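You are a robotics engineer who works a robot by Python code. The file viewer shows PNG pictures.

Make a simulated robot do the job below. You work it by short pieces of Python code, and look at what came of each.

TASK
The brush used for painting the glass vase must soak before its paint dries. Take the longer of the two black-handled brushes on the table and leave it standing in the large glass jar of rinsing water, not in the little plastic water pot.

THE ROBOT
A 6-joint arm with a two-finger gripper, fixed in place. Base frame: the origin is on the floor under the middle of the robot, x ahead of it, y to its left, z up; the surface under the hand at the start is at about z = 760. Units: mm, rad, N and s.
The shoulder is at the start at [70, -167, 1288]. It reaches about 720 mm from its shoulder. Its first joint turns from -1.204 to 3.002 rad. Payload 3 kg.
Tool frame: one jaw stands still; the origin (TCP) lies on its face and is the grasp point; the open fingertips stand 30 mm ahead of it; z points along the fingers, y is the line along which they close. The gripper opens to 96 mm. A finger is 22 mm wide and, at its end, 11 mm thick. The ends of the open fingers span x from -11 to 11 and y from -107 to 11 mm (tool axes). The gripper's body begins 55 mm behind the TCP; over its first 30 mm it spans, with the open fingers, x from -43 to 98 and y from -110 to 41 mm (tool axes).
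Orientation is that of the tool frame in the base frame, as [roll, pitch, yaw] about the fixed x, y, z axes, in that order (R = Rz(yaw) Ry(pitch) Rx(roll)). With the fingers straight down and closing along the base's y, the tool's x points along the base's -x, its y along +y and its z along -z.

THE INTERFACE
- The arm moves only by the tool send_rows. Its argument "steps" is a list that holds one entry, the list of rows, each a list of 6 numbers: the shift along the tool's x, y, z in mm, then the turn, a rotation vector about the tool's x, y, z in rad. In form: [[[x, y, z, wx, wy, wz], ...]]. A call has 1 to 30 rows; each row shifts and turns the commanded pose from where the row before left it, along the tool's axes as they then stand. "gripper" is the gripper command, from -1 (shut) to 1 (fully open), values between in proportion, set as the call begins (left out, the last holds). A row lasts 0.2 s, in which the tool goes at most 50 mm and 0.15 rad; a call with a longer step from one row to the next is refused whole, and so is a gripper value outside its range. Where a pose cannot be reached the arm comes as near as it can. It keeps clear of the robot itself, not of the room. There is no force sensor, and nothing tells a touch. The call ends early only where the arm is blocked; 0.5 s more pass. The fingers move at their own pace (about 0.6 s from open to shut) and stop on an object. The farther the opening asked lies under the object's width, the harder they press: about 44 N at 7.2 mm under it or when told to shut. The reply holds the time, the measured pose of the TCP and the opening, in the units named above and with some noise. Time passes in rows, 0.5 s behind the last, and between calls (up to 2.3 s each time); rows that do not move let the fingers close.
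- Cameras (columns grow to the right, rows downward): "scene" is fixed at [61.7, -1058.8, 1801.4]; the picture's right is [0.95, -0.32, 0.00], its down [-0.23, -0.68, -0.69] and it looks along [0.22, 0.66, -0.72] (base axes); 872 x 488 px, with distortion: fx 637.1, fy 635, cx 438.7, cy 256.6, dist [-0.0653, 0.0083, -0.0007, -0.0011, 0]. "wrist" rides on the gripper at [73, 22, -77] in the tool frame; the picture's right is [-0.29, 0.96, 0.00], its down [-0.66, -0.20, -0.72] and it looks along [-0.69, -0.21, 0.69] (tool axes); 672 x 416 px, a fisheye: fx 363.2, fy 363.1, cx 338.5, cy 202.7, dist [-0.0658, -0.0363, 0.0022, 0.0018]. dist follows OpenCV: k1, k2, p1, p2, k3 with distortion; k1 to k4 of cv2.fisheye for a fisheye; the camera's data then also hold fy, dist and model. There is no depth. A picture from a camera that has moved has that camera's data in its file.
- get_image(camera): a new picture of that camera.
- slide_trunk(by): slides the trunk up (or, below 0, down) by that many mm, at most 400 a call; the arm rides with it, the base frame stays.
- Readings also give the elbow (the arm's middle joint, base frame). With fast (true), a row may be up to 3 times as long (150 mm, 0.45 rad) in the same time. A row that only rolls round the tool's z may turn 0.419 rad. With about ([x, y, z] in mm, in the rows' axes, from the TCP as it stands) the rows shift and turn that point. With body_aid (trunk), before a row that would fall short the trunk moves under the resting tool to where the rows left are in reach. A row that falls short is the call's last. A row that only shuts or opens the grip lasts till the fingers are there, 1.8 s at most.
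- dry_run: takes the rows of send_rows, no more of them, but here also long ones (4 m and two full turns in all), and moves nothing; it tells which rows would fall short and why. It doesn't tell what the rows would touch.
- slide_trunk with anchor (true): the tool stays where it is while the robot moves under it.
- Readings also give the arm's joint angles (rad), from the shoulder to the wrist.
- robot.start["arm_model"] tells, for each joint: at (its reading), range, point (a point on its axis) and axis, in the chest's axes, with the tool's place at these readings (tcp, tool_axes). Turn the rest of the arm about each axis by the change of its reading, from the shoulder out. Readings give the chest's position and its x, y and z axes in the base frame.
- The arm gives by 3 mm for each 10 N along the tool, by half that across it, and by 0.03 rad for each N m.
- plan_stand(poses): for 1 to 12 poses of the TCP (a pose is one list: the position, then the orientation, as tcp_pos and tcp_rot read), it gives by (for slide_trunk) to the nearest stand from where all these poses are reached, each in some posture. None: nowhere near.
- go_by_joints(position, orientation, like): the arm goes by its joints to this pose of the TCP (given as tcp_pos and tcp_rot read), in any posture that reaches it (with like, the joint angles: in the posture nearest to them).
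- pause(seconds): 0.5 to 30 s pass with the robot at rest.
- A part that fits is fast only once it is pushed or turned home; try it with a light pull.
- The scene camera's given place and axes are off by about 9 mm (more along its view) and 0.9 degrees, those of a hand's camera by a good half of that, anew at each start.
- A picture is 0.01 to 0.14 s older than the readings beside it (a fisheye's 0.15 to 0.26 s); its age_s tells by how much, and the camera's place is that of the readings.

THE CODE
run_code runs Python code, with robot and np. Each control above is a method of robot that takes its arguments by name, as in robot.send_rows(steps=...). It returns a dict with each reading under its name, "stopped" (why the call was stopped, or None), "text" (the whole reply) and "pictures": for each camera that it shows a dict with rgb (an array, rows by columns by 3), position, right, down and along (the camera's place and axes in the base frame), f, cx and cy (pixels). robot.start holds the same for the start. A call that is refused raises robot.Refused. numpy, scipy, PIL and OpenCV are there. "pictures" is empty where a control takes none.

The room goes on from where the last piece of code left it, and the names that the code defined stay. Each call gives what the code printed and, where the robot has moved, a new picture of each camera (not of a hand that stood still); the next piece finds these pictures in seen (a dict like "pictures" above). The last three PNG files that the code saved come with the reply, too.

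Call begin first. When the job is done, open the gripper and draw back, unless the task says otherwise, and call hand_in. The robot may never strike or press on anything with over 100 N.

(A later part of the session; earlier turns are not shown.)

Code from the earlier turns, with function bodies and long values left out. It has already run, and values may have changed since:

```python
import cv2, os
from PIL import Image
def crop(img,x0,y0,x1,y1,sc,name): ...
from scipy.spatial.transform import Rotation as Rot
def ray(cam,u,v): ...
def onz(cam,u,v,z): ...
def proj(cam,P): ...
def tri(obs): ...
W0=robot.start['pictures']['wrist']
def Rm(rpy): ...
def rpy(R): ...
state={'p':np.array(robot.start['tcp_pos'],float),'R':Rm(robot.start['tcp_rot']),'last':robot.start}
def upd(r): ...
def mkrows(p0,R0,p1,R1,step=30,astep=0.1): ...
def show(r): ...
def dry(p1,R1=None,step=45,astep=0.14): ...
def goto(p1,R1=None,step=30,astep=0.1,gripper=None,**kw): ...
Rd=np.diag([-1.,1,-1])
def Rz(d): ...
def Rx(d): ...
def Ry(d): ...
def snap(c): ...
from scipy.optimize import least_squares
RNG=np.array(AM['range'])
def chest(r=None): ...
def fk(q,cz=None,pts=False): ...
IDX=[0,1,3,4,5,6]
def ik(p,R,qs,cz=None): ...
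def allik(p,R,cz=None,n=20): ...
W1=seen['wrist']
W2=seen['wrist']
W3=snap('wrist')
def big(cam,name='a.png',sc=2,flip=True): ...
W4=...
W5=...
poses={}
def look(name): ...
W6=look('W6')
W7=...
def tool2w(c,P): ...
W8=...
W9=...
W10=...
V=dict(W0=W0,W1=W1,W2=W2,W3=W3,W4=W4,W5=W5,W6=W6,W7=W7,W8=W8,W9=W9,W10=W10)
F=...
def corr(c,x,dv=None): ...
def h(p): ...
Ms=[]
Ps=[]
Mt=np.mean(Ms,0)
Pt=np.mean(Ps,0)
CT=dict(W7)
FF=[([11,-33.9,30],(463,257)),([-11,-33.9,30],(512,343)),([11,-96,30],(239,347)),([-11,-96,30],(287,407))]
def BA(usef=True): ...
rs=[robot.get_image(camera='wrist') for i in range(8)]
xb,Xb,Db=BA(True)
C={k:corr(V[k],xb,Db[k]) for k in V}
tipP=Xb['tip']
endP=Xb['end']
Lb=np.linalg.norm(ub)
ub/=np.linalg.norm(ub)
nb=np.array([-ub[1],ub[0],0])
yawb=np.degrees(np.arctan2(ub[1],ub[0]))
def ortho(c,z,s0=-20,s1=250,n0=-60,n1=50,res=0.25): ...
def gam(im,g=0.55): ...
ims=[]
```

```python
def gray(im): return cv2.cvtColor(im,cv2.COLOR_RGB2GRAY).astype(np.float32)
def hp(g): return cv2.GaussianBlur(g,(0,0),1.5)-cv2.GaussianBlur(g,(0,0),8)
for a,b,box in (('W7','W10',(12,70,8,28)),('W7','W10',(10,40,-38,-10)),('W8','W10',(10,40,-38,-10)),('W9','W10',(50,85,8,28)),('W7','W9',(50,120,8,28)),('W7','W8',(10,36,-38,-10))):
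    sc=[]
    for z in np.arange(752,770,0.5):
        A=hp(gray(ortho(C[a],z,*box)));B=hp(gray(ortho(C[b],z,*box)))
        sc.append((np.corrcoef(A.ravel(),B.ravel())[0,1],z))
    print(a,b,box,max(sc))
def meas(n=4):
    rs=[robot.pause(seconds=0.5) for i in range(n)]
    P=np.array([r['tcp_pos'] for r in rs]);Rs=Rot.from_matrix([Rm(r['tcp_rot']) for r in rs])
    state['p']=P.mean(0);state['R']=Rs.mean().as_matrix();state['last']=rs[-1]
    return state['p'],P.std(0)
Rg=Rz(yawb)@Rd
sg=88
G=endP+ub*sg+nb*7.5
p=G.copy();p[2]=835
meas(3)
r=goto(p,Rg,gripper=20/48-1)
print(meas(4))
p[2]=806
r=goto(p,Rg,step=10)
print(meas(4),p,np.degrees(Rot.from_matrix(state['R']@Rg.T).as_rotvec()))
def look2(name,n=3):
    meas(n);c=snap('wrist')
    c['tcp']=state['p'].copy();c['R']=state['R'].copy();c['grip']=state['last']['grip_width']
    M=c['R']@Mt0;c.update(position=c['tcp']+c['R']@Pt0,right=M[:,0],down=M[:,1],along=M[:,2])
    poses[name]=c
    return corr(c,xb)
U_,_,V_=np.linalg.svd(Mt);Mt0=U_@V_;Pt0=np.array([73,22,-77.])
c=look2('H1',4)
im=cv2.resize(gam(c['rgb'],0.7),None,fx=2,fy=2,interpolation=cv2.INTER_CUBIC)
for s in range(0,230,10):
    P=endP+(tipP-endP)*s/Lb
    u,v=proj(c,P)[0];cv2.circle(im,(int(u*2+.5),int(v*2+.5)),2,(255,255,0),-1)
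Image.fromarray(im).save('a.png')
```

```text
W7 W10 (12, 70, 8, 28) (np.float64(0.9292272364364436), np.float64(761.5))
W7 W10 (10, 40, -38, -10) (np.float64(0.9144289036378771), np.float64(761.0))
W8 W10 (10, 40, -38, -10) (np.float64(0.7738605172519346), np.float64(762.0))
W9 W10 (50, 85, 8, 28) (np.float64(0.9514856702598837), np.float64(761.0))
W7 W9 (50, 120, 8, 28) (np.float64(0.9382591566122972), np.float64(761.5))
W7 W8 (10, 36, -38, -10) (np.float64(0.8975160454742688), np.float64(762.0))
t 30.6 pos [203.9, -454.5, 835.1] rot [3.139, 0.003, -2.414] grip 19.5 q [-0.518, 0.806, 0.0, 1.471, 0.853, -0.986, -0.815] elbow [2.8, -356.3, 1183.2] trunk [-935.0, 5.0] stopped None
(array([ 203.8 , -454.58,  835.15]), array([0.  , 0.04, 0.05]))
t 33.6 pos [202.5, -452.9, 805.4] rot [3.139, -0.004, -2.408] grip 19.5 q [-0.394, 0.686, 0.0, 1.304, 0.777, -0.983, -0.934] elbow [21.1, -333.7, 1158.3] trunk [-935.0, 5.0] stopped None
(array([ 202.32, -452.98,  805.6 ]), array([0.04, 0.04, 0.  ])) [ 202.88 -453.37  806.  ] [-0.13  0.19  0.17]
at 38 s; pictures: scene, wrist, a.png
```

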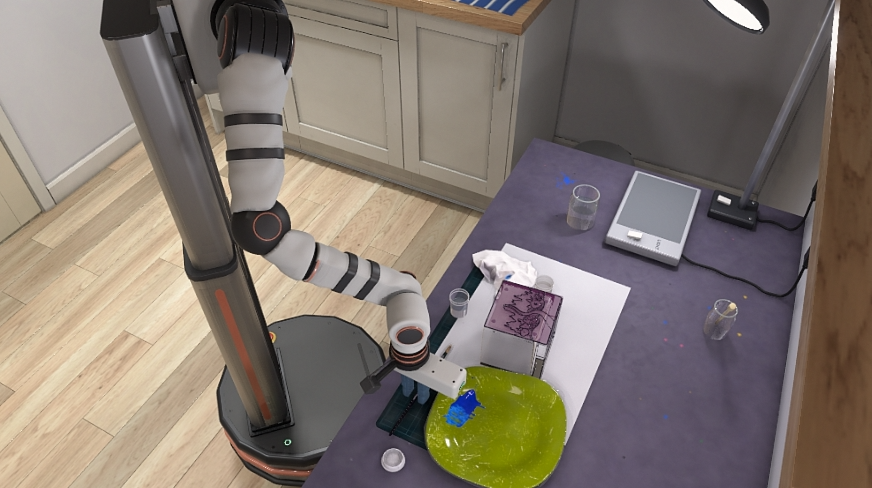

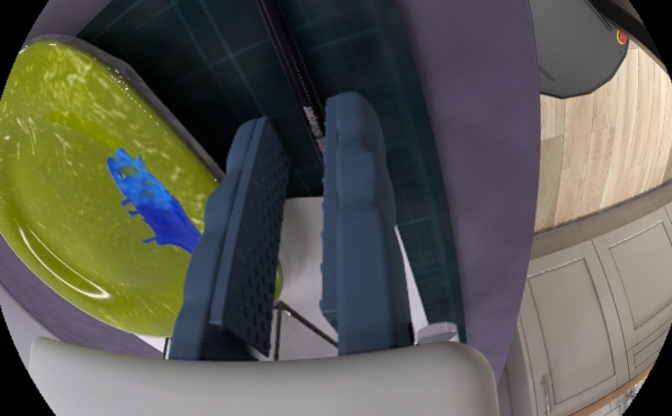

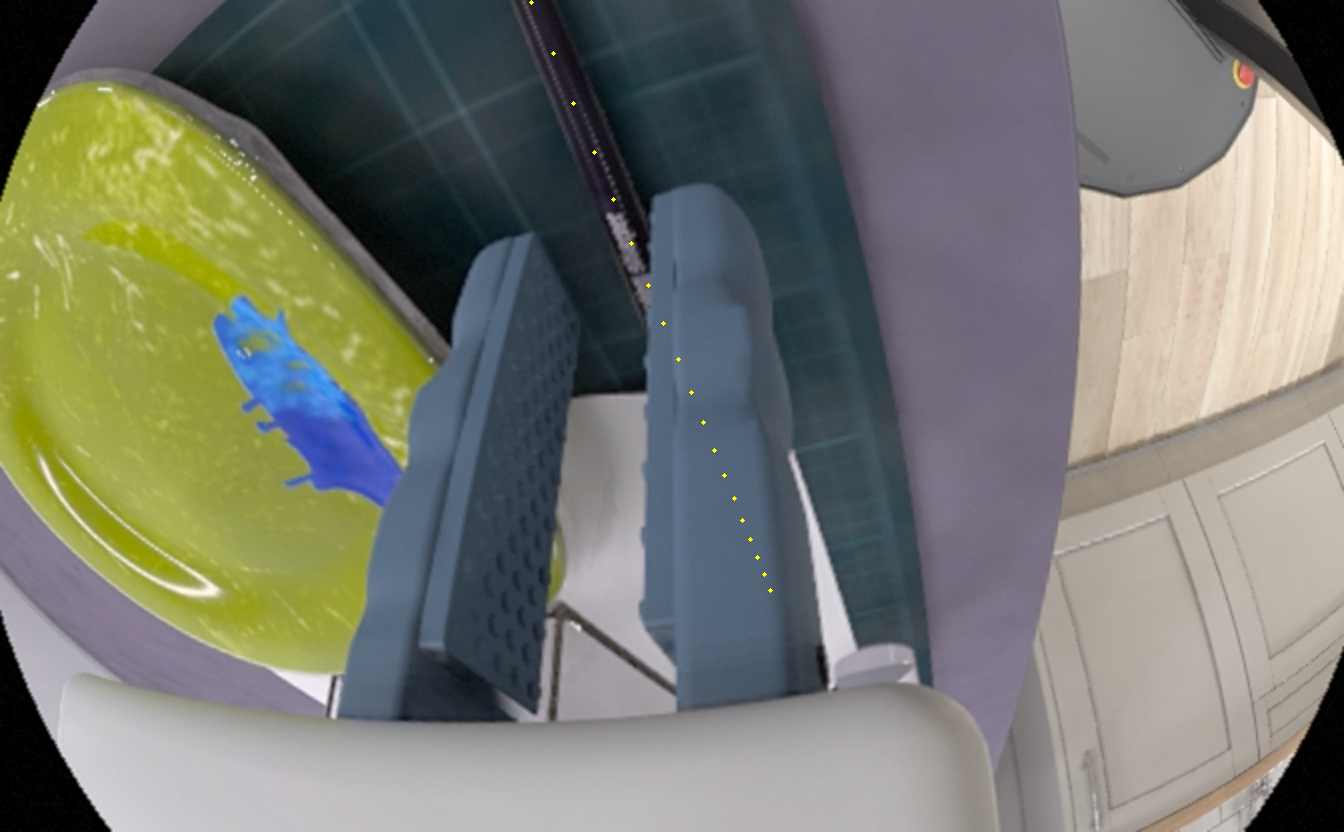

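```python
def rel(dp,gripper=None,n=1):
    d=state['R'].T@np.array(dp,float)/n
    a=dict(steps=[[[float(d[0]),float(d[1]),float(d[2]),0,0,0]]*n])
    if gripper is not None:a['gripper']=gripper
    r=robot.send_rows(**a);upd(r);return r
r=rel(np.array([0,0,-7.])-nb*1.0,n=2);print(meas(1))
for i in range(3):
    r=rel([0,0,-2.0]);print(meas(1),state['last']['tcp_rot'],(state['p']-endP)@nb)
c=look2('H2',1)
im=cv2.resize(gam(c['rgb'],0.7),None,fx=2,fy=2,interpolation=cv2.INTER_CUBIC)
Image.fromarray(im).save('a.png')
```

```text
(array([ 203.2, -453. ,  799.8]), array([0., 0., 0.]))
(array([ 203.3, -454.1,  797.6]), array([0., 0., 0.])) [3.141, -0.004, -2.408] 6.676200562157753
(array([ 203.5, -453.8,  795.1]), array([0., 0., 0.])) [3.141, -0.004, -2.408] 6.766154983290007
(array([ 203.9, -453.4,  792.8]), array([0., 0., 0.])) [3.141, -0.004, -2.408] 6.797114538595562
at 42 s; pictures: scene, wrist, a.png
```

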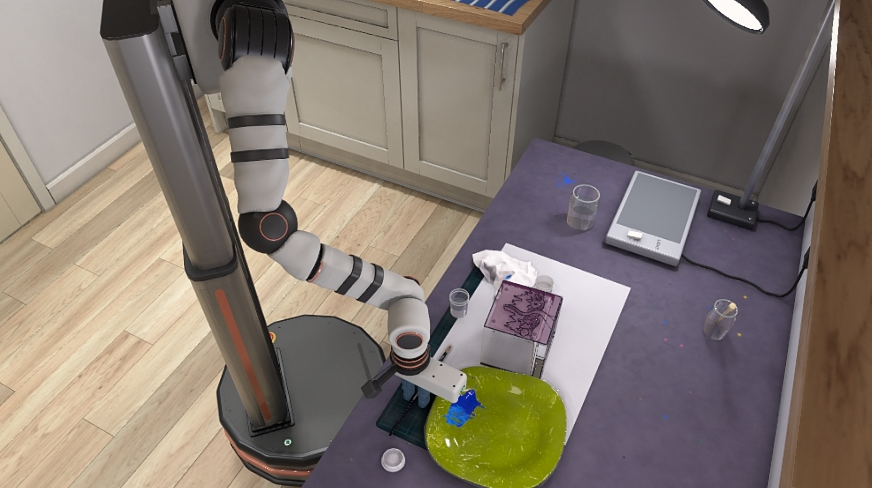

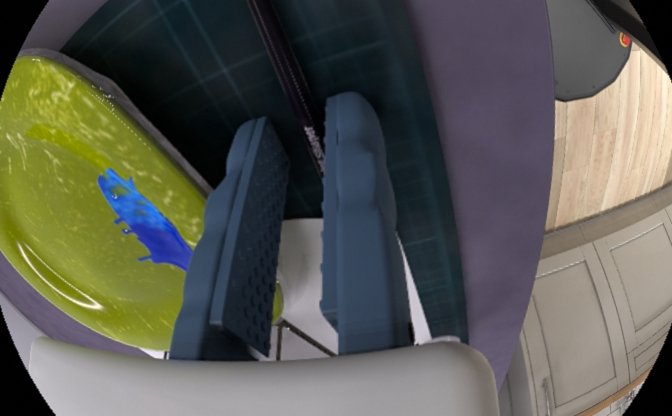

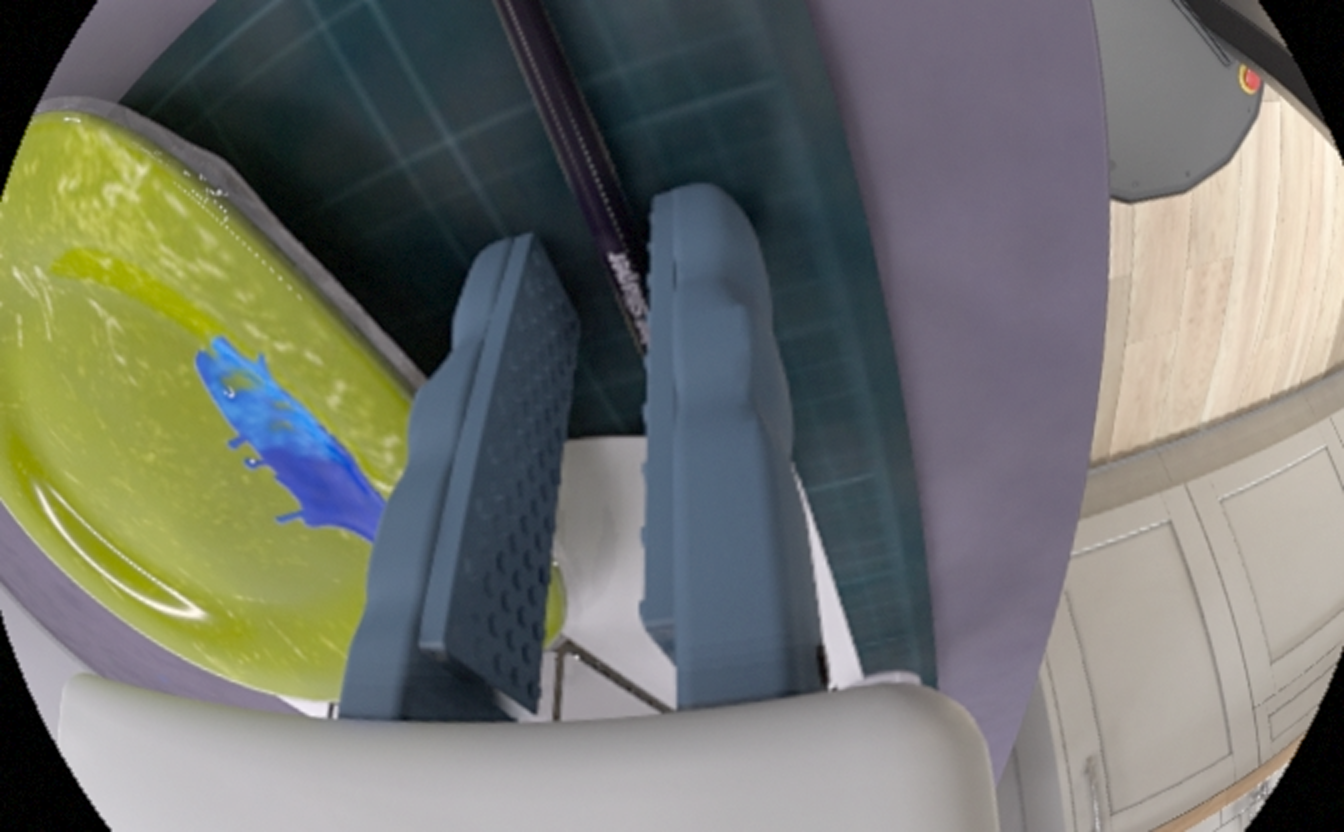

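```python
r=rel(np.array([0,0,-0.8])-nb*1.8);print(meas(1),(state['p']-endP)@nb,(state['p']-endP)@ub)
r=robot.send_rows(steps=[[[0]*6]*2],gripper=11/48-1);show(r)
r=robot.send_rows(steps=[[[0]*6]*4],gripper=-1);upd(r);show(r)
c=look2('H3',1)
im=cv2.resize(gam(c['rgb'],0.7),None,fx=2,fy=2,interpolation=cv2.INTER_CUBIC)
Image.fromarray(im).save('a.png')
```

```text
(array([ 203.8, -453.9,  793.1]), array([0., 0., 0.])) 6.491476075851319 88.33042797085137
t 44.2 pos [204.2, -454.3, 793.1] rot [-3.14, -0.003, -2.407] grip 10.7 q [-0.323, 0.644, 0.0, 1.196, 0.764, -0.962, -1.004] elbow [27.5, -325.2, 1151.4] trunk [-935.0, 5.0] stopped None
t 45.6 pos [202.9, -455.5, 792.3] rot [-3.14, -0.006, -2.407] grip 7.7 q [-0.323, 0.642, 0.0, 1.199, 0.756, -0.963, -0.998] elbow [27.0, -323.0, 1148.9] trunk [-935.0, 5.0] stopped None
at 46 s; pictures: scene, wrist, a.png
```

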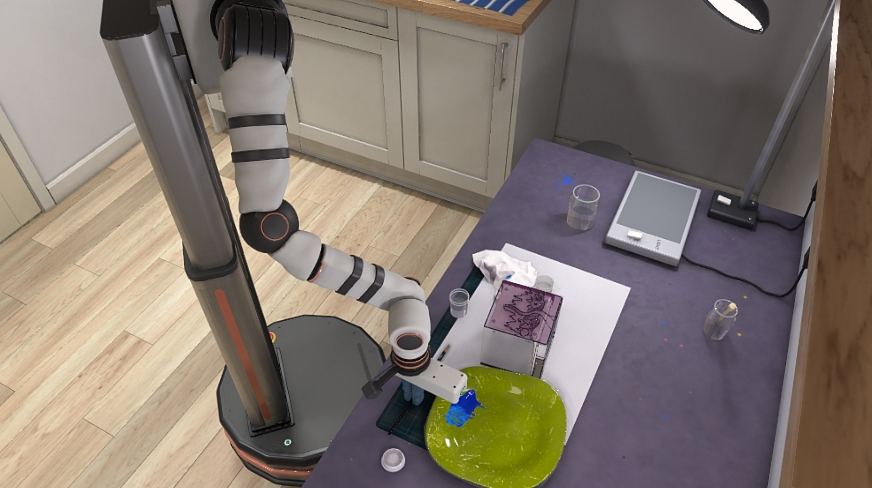

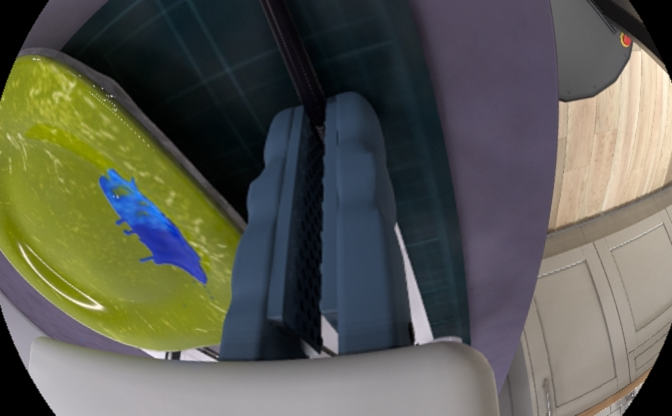

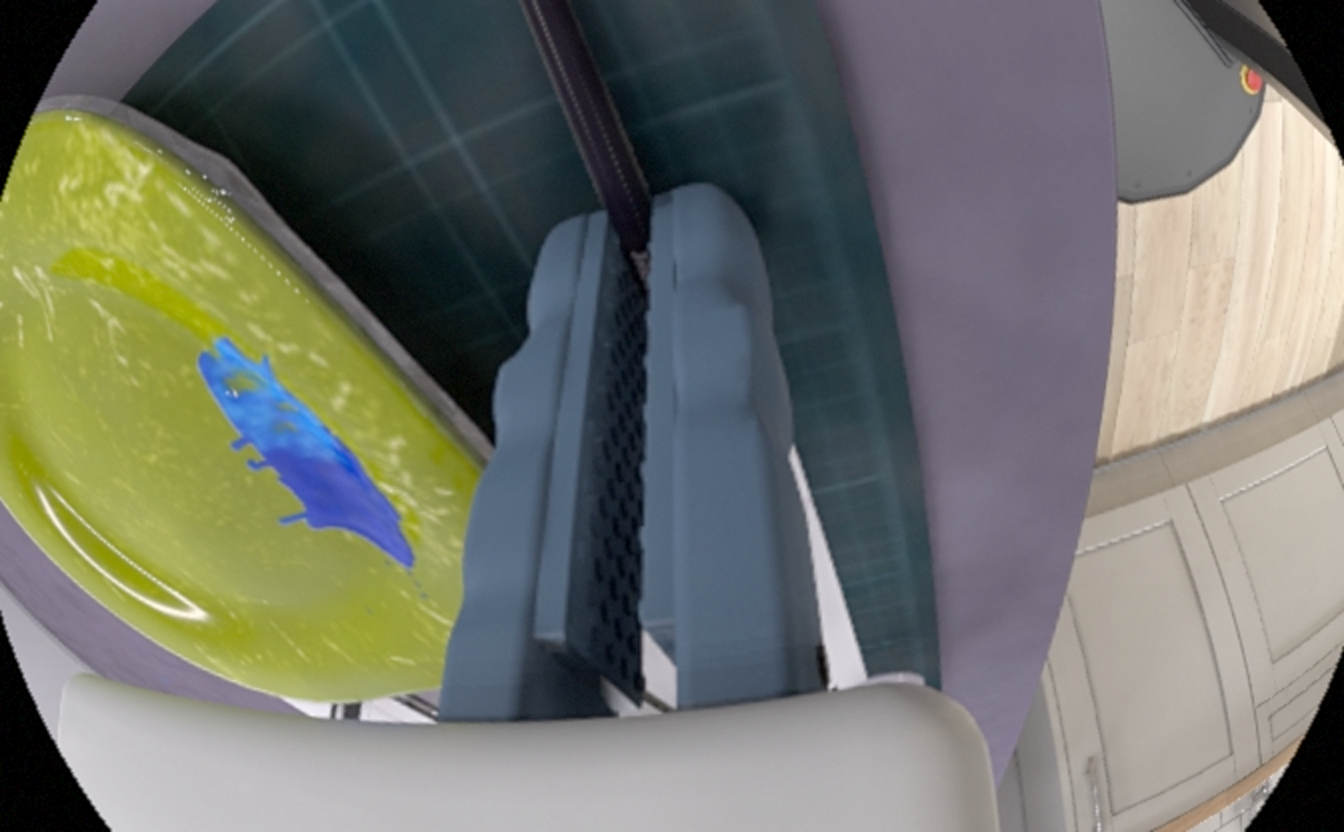

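```python
Pgrasp=state['p'].copy();Rgrasp=state['R'].copy()
r=rel([0,0,15],n=3);show(r)
r=rel([0,0,45],n=4);show(r)
c=look2('H4',1)
im=cv2.resize(gam(c['rgb'],0.7),None,fx=2,fy=2,interpolation=cv2.INTER_CUBIC)
Image.fromarray(im).save('a.png')
crop(snap('scene')['rgb'],340,280,540,480,4,'b.png')
```

```text
t 47.2 pos [203.7, -455.2, 807.6] rot [-3.14, -0.006, -2.407] grip 7.7 q [-0.391, 0.689, 0.0, 1.3, 0.777, -0.981, -0.935] elbow [20.3, -336.5, 1159.6] trunk [-935.0, 5.0] stopped None
t 48.9 pos [204.7, -457.7, 852.4] rot [-3.14, -0.006, -2.407] grip 7.7 q [-0.597, 0.892, 0.0, 1.56, 0.888, -0.97, -0.74] elbow [2.2, -369.2, 1206.2] trunk [-935.0, 5.0] stopped None
at 49 s; pictures: scene, wrist, a.png, b.png
```

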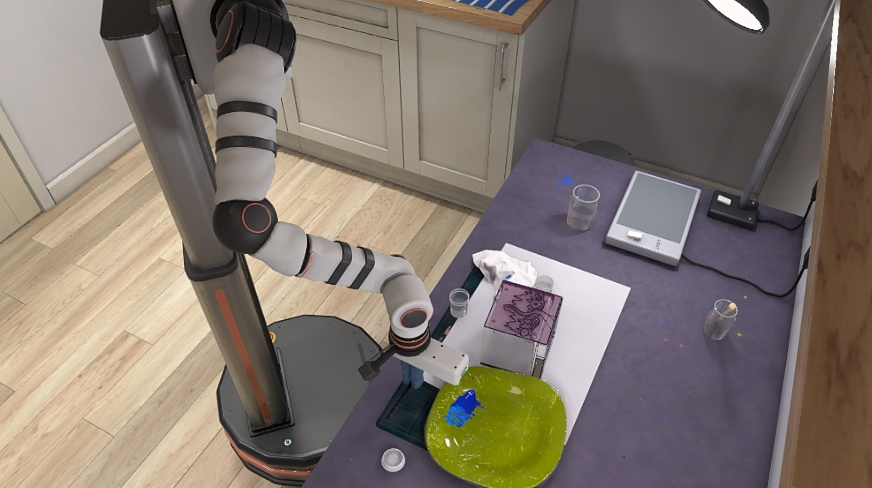

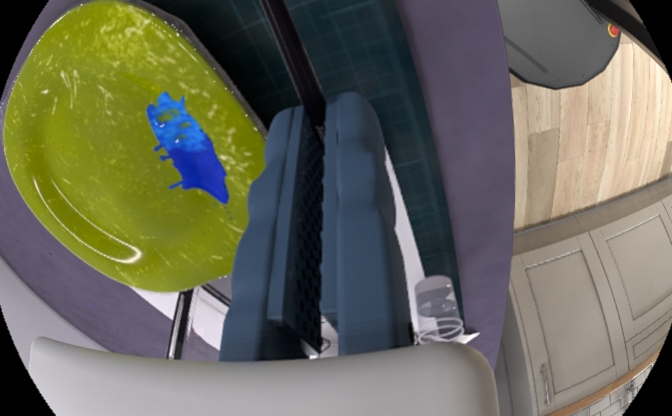

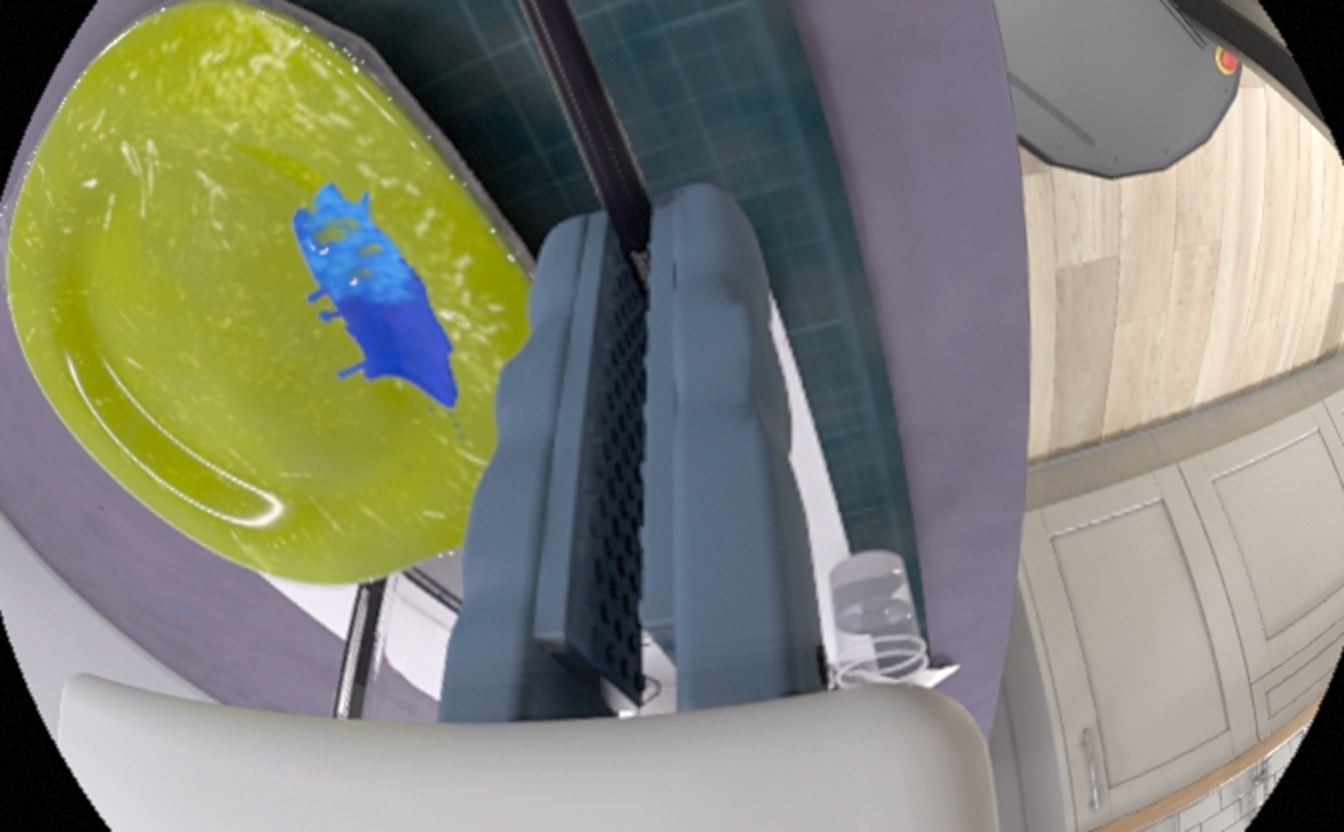

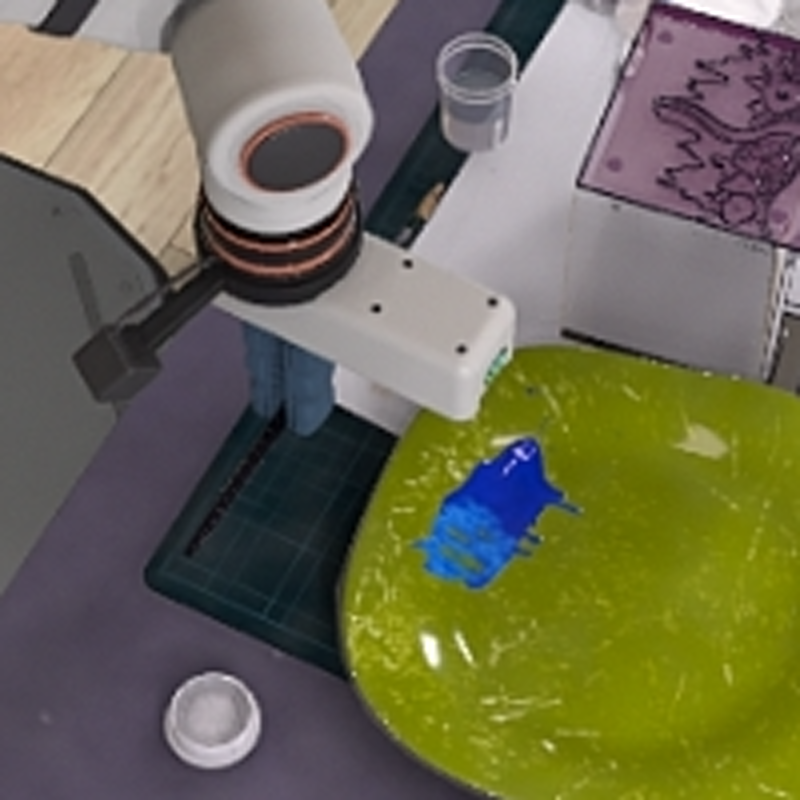

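```python
tipT=np.array([-138.7,-3.85,26.0]);endT=np.array([88.2,-3.85,28.0])
print(Rgrasp.T@(tipP-Pgrasp),Rgrasp.T@(endP-Pgrasp))
print('jar rim',tri([(C['W0'],466,267),(C['W1'],453,217),(C['W2'],463,261),(C['W10'],567,385)]))
def Rdrop(psi,phi,roll=0):
    B=np.array([[0,0,1],[0,-1,0],[1,0,0.]]).T
    return Rz(psi)@Ry(phi)@Rx(roll)@B
print(Rdrop(0,25))
J=np.array([725,-117,765.])
import time
t0=time.time()
for psi in (-60,-30,0,30,60,90):
  for cz in (1357,1200):
    R=Rdrop(psi,25);hd=Rz(psi)@np.array([1,0,0.])
    p=J-hd*22-R@tipT
    sol=allik(p,R,cz,n=8)
    print(psi,cz,p)
    for q in sol: print('    ',q,fk(q,cz,True)[2][3])
print(time.time()-t0)
```

```text
[-140.29   -6.49   24.73] [86.51 -5.59 29.05]
jar rim (array([ 719.07, -118.69,  849.44]), [1.0, 1.1, 1.4, 2.8])
[[ 0.42  0.    0.91]
 [ 0.   -1.    0.  ]
 [ 0.91  0.   -0.42]]
-60 1357 [ 728.19 -130.23  901.69]
-60 1200 [ 728.19 -130.23  901.69]
-30 1357 [ 734.38 -126.86  901.69]
-30 1200 [ 734.38 -126.86  901.69]
0 1357 [ 738.05 -120.85  901.69]
0 1200 [ 738.05 -120.85  901.69]
30 1357 [ 738.23 -113.81  901.69]
30 1200 [ 738.23 -113.81  901.69]
60 1357 [ 734.86 -107.62  901.69]
60 1200 [ 734.86 -107.62  901.69]
90 1357 [ 728.85 -103.95  901.69]
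90 1200 [ 728.85 -103.95  901.69]
6.845682859420776
at 49 s; pictures: none, as the robot has not moved
```

```python
J=np.array([719,-119,765.])
t0=time.time()
for psi in (-30,0,20,40):
  for cz in (1180,1130,1060):
    R=Rdrop(psi,25);hd=Rz(psi)@np.array([1,0,0.])
    p=J-hd*22-R@tipT
    sol=allik(p,R,cz,n=10)
    print(psi,cz,p)
    for q in sol: print('    ',q,fk(q,cz,True)[2][3])
print(time.time()-t0)
```

```text
-30 1180 [ 728.38 -128.86  901.69]
-30 1130 [ 728.38 -128.86  901.69]
-30 1060 [ 728.38 -128.86  901.69]
     [ 1.19 -0.17  0.    0.6   2.3   0.93  0.85] [ 318.09 -123.13  989.14]
0 1180 [ 732.05 -122.85  901.69]
0 1130 [ 732.05 -122.85  901.69]
     [ 0.96 -0.19  0.    0.53 -0.5  -0.4  -2.71] [ 294.72 -117.06 1005.02]
0 1060 [ 732.05 -122.85  901.69]
     [ 0.98 -0.22  0.    0.79 -0.35 -0.67 -2.9 ] [ 296.31 -111.1   940.6 ]
20 1180 [ 732.58 -118.15  901.69]
20 1130 [ 732.58 -118.15  901.69]
     [ 1.08  0.07  0.    0.21 -2.    0.42 -1.26] [ 311.88 -184.38 1031.15]
     [ 1.   -0.08  0.    0.65  0.42 -0.59  2.62] [ 302.9  -145.3  1012.19]
20 1060 [ 732.58 -118.15  901.69]
     [ 1.05  0.11  0.    0.59 -2.41  0.67 -0.76] [ 307.85 -196.17  954.22]
     [ 1.02 -0.1   0.    0.87  0.31 -0.8   2.76] [ 304.58 -142.33  946.22]
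40 1180 [ 731.47 -113.56  901.69]
40 1130 [ 731.47 -113.56  901.69]
40 1060 [ 731.47 -113.56  901.69]
7.141610860824585
at 49 s; pictures: none, as the robot has not moved
```

```python
tipT=np.array([-140.3,-3.85,24.7]);endT=np.array([86.5,-3.85,29.0])
def sim(wps,q=None,verbose=True):
    q=np.array(state['last']['joint angles']) if q is None else q
    p,R,cz=state['p'],state['R'],chest()[0][2]
    for (p1,R1,cz1) in wps:
        p1=np.array(p1,float);rv=Rot.from_matrix(R.T@R1).as_rotvec()
        n=int(max(2,np.linalg.norm(p1-p)/25,np.linalg.norm(rv)/0.15,abs(cz1-cz)/30))
        em=0;mg=9;tz=1e9;ez=1e9;dq=0
        for i in range(1,n+1):
            t=i/n;pp=p+(p1-p)*t;RR=R@Rot.from_rotvec(rv*t).as_matrix();cc=cz+(cz1-cz)*t
            qo=q;q,e=ik(pp,RR,q,cc);em=max(em,e);dq=max(dq,np.abs(q-qo).max())
            mg=min(mg,np.minimum(q-RNG[:,0],RNG[:,1]-q)[IDX].min())
            tz=min(tz,(pp+RR@tipT)[2]);ez=min(ez,fk(q,cc,True)[2][3][2])
        print(p1,cz1,'q',q,'err %.1f margin %.2f dq %.2f tipz %.0f elbz %.0f'%(em,mg,dq,tz,ez),'tip',p1+R1@tipT)
        p,R,cz=p1,R1,cz1
    return q
for psi in (-8,):
    Rr=Rdrop(psi,25);hd=Rz(psi)@np.array([1,0,0.]);pf=J-hd*22-Rr@tipT
    sim([([215,-448,875],Rg,1357),([275,-375,895],Rg,1357),([340,-295,945],Rg,1357),([470,-180,985],Rg,1357),
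     ([480,-170,985],Rz(155)@Rd,1357),([540,-150,1010],Rdrop(-20,60),1357),([620,-130,1040],Rr,1357),([620,-130,1040],Rr,1100),(pf+[0,0,115],Rr,1100),(pf,Rr,1100),(pf-Rr[:,2]*70,Rr,1100)])
```

```text
[ 215. -448.  875.] 1357 q [-0.66  1.    0.    1.66  0.94 -0.97 -0.64] err 0.0 margin 0.49 dq 0.07 tipz 839 elbz 1214 tip [ 322.06 -357.24  850.3 ]
[ 275. -375.  895.] 1357 q [-0.4   0.72  0.    1.8   0.67 -1.35 -0.58] err 0.0 margin 0.57 dq 0.13 tipz 857 elbz 1164 tip [ 382.06 -284.24  870.3 ]
[ 340. -295.  945.] 1357 q [-0.09  0.35  0.    1.88  0.35 -1.77 -0.63] err 0.0 margin 0.24 dq 0.11 tipz 883 elbz 1108 tip [ 447.06 -204.24  920.3 ]
[ 470. -180.  985.] 1357 q [ 0.46 -0.13  0.    1.36 -0.12 -1.82 -0.7 ] err 0.0 margin 0.14 dq 0.10 tipz 926 elbz 1101 tip [577.06 -89.24 960.3 ]
[ 480. -170.  985.] 1357 q [ 0.5  -0.15  0.    1.29 -0.14 -1.8  -2.66] err 0.0 margin 0.19 dq 0.15 tipz 960 elbz 1137 tip [ 354.47 -107.22  960.3 ]
[ 540. -150. 1010.] 1357 q [ 0.39 -0.31  0.    1.37 -0.51 -1.29 -2.72] err 0.0 margin 0.09 dq 0.19 tipz 918 elbz 1137 tip [ 438.75 -109.05  918.46]
[ 620. -130. 1040.] 1357 q [ 0.37 -0.28  0.    1.13 -0.81 -0.45 -2.52] err 0.0 margin 0.08 dq 0.23 tipz 902 elbz 1132 tip [ 583.99 -121.05  902.41]
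[ 620. -130. 1040.] 1100 q [ 0.79 -0.4   0.    1.56 -0.54 -1.24 -3.  ] err 10.0 margin 0.00 dq 0.17 tipz 902 elbz 950 tip [ 583.99 -121.05  902.41]
[ 733.23 -124.89 1017.59] 1100 q [ 1.13 -0.26  0.    0.76 -0.53 -0.83 -2.71] err 0.0 margin 0.03 dq 0.28 tipz 880 elbz 956 tip [ 697.21 -115.94  880.  ]
[ 733.23 -124.89  902.59] 1100 q [ 1.   -0.22  0.    0.53 -0.76 -0.52 -2.42] err 0.0 margin 0.15 dq 0.12 tipz 765 elbz 984 tip [ 697.21 -115.94  765.  ]
[ 670.4  -116.06  932.18] 1100 q [ 0.7  -0.35  0.    1.21 -0.61 -0.83 -2.8 ] err 0.0 margin 0.06 dq 0.41 tipz 780 elbz 929 tip [ 634.39 -107.11  794.58]
at 49 s; pictures: none, as the robot has not moved
```

```python
qD=np.array([0.46,-0.13,0,1.36,-0.12,-1.82,-0.7])
sv=dict(state)
for psi in (20,26):
    state['p']=np.array([470,-180,985.]);state['R']=Rg
    Rr=Rdrop(psi,25);hd=Rz(psi)@np.array([1,0,0.]);pf=J-hd*22-Rr@tipT
    print(psi)
    sim([([490,-180,990],Rz(-50)@Rd,1357),([490,-180,990],Rz(-150)@Rd,1357),([560,-180,1015],Rdrop(28,60),1357),([640,-160,1040],Rdrop(psi+3,25),1357),([640,-160,1040],Rdrop(psi+3,25),1100),(pf+[0,0,115],Rr,1100),(pf,Rr,1100),(pf-Rr[:,2]*70,Rr,1100)],qD)
state.update(sv)
```

```text
20
[ 490. -180.  990.] 1357 q [ 0.55 -0.12  0.    1.24 -0.11 -1.79  0.91] err 0.0 margin 0.19 dq 0.16 tipz 961 elbz 1138 tip [ 577.23 -289.95  965.3 ]
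[ 490. -180.  990.] 1357 q [ 0.55 -0.12  0.    1.24 -0.11 -1.79  2.66] err 0.0 margin 0.21 dq 0.16 tipz 965 elbz 1149 tip [ 366.57 -246.82  965.3 ]
[ 560. -180. 1015.] 1357 q [ 0.49  0.01  0.    1.4   0.24 -1.42  2.67] err 0.0 margin 0.31 dq 0.15 tipz 923 elbz 1138 tip [ 461.82 -227.85  923.46]
[ 640. -160. 1040.] 1357 q [ 0.48  0.03  0.    1.24  0.62 -0.72  2.49] err 0.0 margin 0.34 dq 0.19 tipz 902 elbz 1134 tip [ 604.52 -170.88  902.41]
[ 640. -160. 1040.] 1100 q [ 0.84  0.02  0.    1.63  0.39 -1.38  2.89] err 0.0 margin 0.11 dq 0.11 tipz 902 elbz 945 tip [ 604.52 -170.88  902.41]
[ 734.33 -117.52 1017.59] 1100 q [ 1.14 -0.1   0.    0.91  0.26 -0.96  2.84] err 0.0 margin 0.13 dq 0.23 tipz 880 elbz 957 tip [ 698.33 -126.52  880.  ]
[ 734.33 -117.52  902.59] 1100 q [ 1.01 -0.09  0.    0.75  0.36 -0.68  2.69] err 0.0 margin 0.19 dq 0.08 tipz 765 elbz 984 tip [ 698.33 -126.52  765.  ]
[ 674.71 -139.22  932.18] 1100 q [ 0.72 -0.07  0.    1.37  0.3  -1.01  2.8 ] err 0.0 margin 0.20 dq 0.37 tipz 780 elbz 922 tip [ 638.71 -148.22  794.58]
26
[ 490. -180.  990.] 1357 q [ 0.55 -0.12  0.    1.24 -0.11 -1.79  0.91] err 0.0 margin 0.19 dq 0.16 tipz 961 elbz 1138 tip [ 577.23 -289.95  965.3 ]
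[ 490. -180.  990.] 1357 q [ 0.55 -0.12  0.    1.24 -0.11 -1.79  2.66] err 0.0 margin 0.21 dq 0.16 tipz 965 elbz 1149 tip [ 366.57 -246.82  965.3 ]
[ 560. -180. 1015.] 1357 q [ 0.49  0.01  0.    1.4   0.24 -1.42  2.67] err 0.0 margin 0.31 dq 0.15 tipz 923 elbz 1138 tip [ 461.82 -227.85  923.46]
[ 640. -160. 1040.] 1357 q [ 0.52  0.09  0.    1.2   0.79 -0.79  2.35] err 0.0 margin 0.36 dq 0.19 tipz 902 elbz 1136 tip [ 605.85 -174.53  902.41]
[ 640. -160. 1040.] 1100 q [ 0.86  0.09  0.    1.6   0.55 -1.4   2.83] err 0.0 margin 0.17 dq 0.11 tipz 902 elbz 950 tip [ 605.85 -174.53  902.41]
[ 734.09 -115.93 1017.59] 1100 q [ 1.18 -0.06  0.    0.86  0.42 -0.99  2.7 ] err 0.0 margin 0.21 dq 0.25 tipz 880 elbz 963 tip [ 699.23 -128.64  880.  ]
[ 734.09 -115.93  902.59] 1100 q [ 1.06 -0.05  0.    0.68  0.56 -0.73  2.5 ] err 0.0 margin 0.33 dq 0.09 tipz 765 elbz 996 tip [ 699.23 -128.64  765.  ]
[ 677.07 -143.74  932.18] 1100 q [ 0.76  0.    0.    1.33  0.48 -1.05  2.69] err 0.0 margin 0.32 dq 0.39 tipz 780 elbz 929 tip [ 642.21 -156.46  794.58]
at 49 s; pictures: none, as the robot has not moved
```

```python
def safe(p,R,**kw):
    R1=R;rows=mkrows(state['p'],state['R'],p,R1,45,0.14)
    t=robot.dry_run(steps=[rows[:30]])['text']
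    if 'every row is in reach' not in t:
        print('NOT MOVED',p,t);raise RuntimeError('unreachable')
    r=goto(p,R,**kw)
    if r['stopped']: raise RuntimeError('stopped')
    return r
safe([212,-448,878],Rg,step=15)
safe([270,-372,900],Rg,step=20)
safe([338,-292,945],Rg,step=20)
safe([470,-180,985],Rg,step=25)
c=look2('C1',1);big(c)
```

```text
t 50.1 pos [211.2, -445.2, 877.6] rot [-3.141, 0.0, -2.407] grip 7.7 q [-0.719, 1.038, 0.0, 1.705, 0.944, -0.925, -0.586] elbow [2.9, -393.2, 1238.1] trunk [-935.0, 5.0] stopped None
t 51.6 pos [270.8, -373.5, 900.7] rot [-3.141, 0.002, -2.417] grip 7.7 q [-0.454, 0.757, 0.0, 1.857, 0.688, -1.332, -0.522] elbow [11.4, -347.3, 1174.4] trunk [-935.0, 5.0] stopped None
t 53.4 pos [336.8, -291.2, 944.3] rot [-3.141, 0.004, -2.411] grip 7.7 q [-0.11, 0.33, 0.0, 1.902, 0.335, -1.773, -0.623] elbow [71.2, -253.8, 1106.4] trunk [-935.0, 5.0] stopped None
t 55.9 pos [472.2, -179.2, 983.9] rot [3.141, 0.0, -2.409] grip 7.7 q [0.454, -0.133, 0.0, 1.368, -0.124, -1.824, -0.705] elbow [207.7, -134.7, 1135.4] trunk [-935.0, 5.0] stopped None
at 56 s; pictures: scene, wrist, a.png
```

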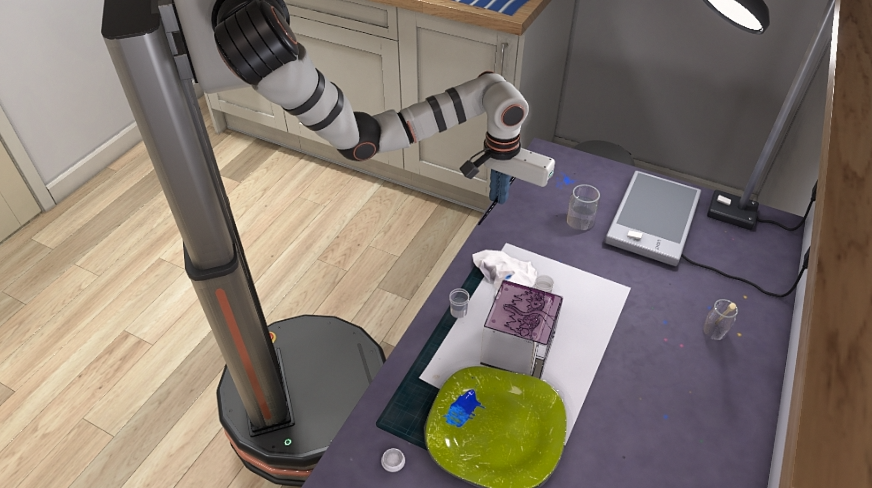

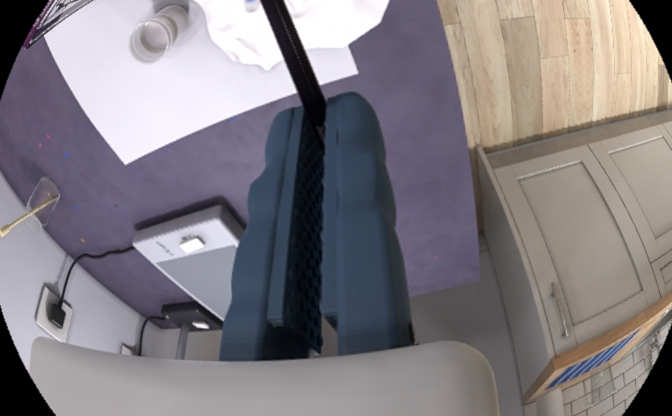

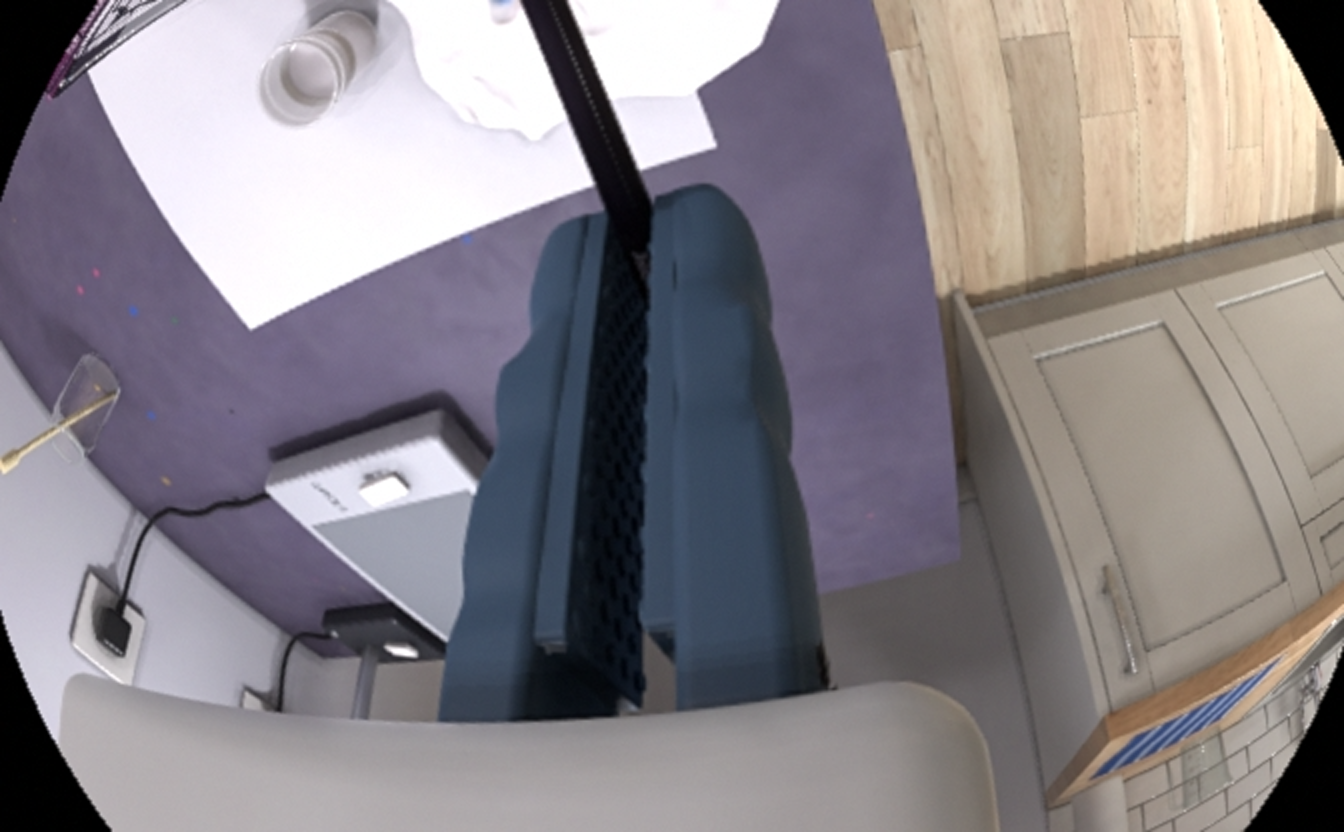

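```python
safe([575,-170,965],Rz(-5)@Rd,step=25)
J1=look2('J1',1);crop(J1['rgb'],380,60,620,330,4,'a.png')
safe([580,-90,965],Rz(-30)@Rd,step=25)
J2=look2('J2',1);crop(J2['rgb'],380,60,620,330,4,'b.png')
```

```text
NOT MOVED [575, -170, 965] would fall short: row 6 (row 6: the arm is stretched; short by 14.0 mm and 0.105 rad; the last pose is in reach with the trunk moved by -50.0 mm; with body_aid the robot looks for a place from which the rows are in reach)
Traceback (most recent call last):
  File "code30", line 2, in <module>
    safe([575,-170,965],Rz(-5)@Rd,step=25)
    ~~~~^^^^^^^^^^^^^^^^^^^^^^^^^^^^^^^^^^
  File "code29", line 6, in safe
    print('NOT MOVED',p,t);raise RuntimeError('unreachable')
                           ^^^^^^^^^^^^^^^^^^^^^^^^^^^^^^^^^
RuntimeError: unreachable
at 56 s; pictures: scene, wrist
```

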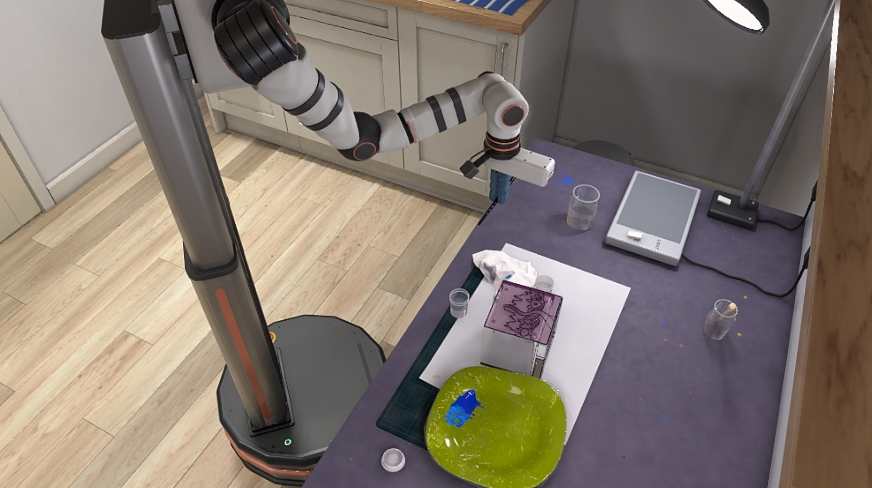

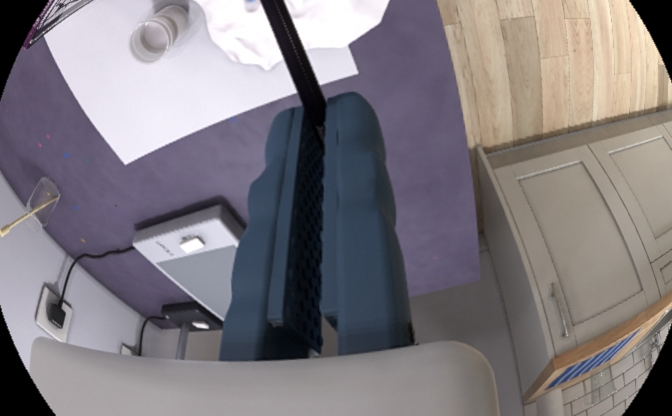

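```python
safe([545,-180,975],Rz(-3)@Rd,step=25)
J1=look2('J1',1);crop(J1['rgb'],380,60,620,330,4,'a.png')
safe([535,-100,975],Rz(-25)@Rd,step=25)
J2=look2('J2',1);crop(J2['rgb'],380,60,620,330,4,'b.png')
```

```text
t 58.5 pos [543.2, -179.8, 975.5] rot [-3.138, -0.006, 3.089] grip 7.7 q [0.813, -0.096, 0.0, 0.737, -0.072, -1.555, 0.126] elbow [278.0, -142.9, 1197.8] trunk [-935.0, 5.0] stopped None
t 60.2 pos [536.6, -99.2, 973.4] rot [3.141, 0.0, 2.708] grip 7.7 q [0.785, -0.264, 0.0, 0.744, -0.183, -1.546, 0.625] elbow [268.9, -97.5, 1198.1] trunk [-935.0, 5.0] stopped None
at 61 s; pictures: scene, wrist, a.png, b.png
```

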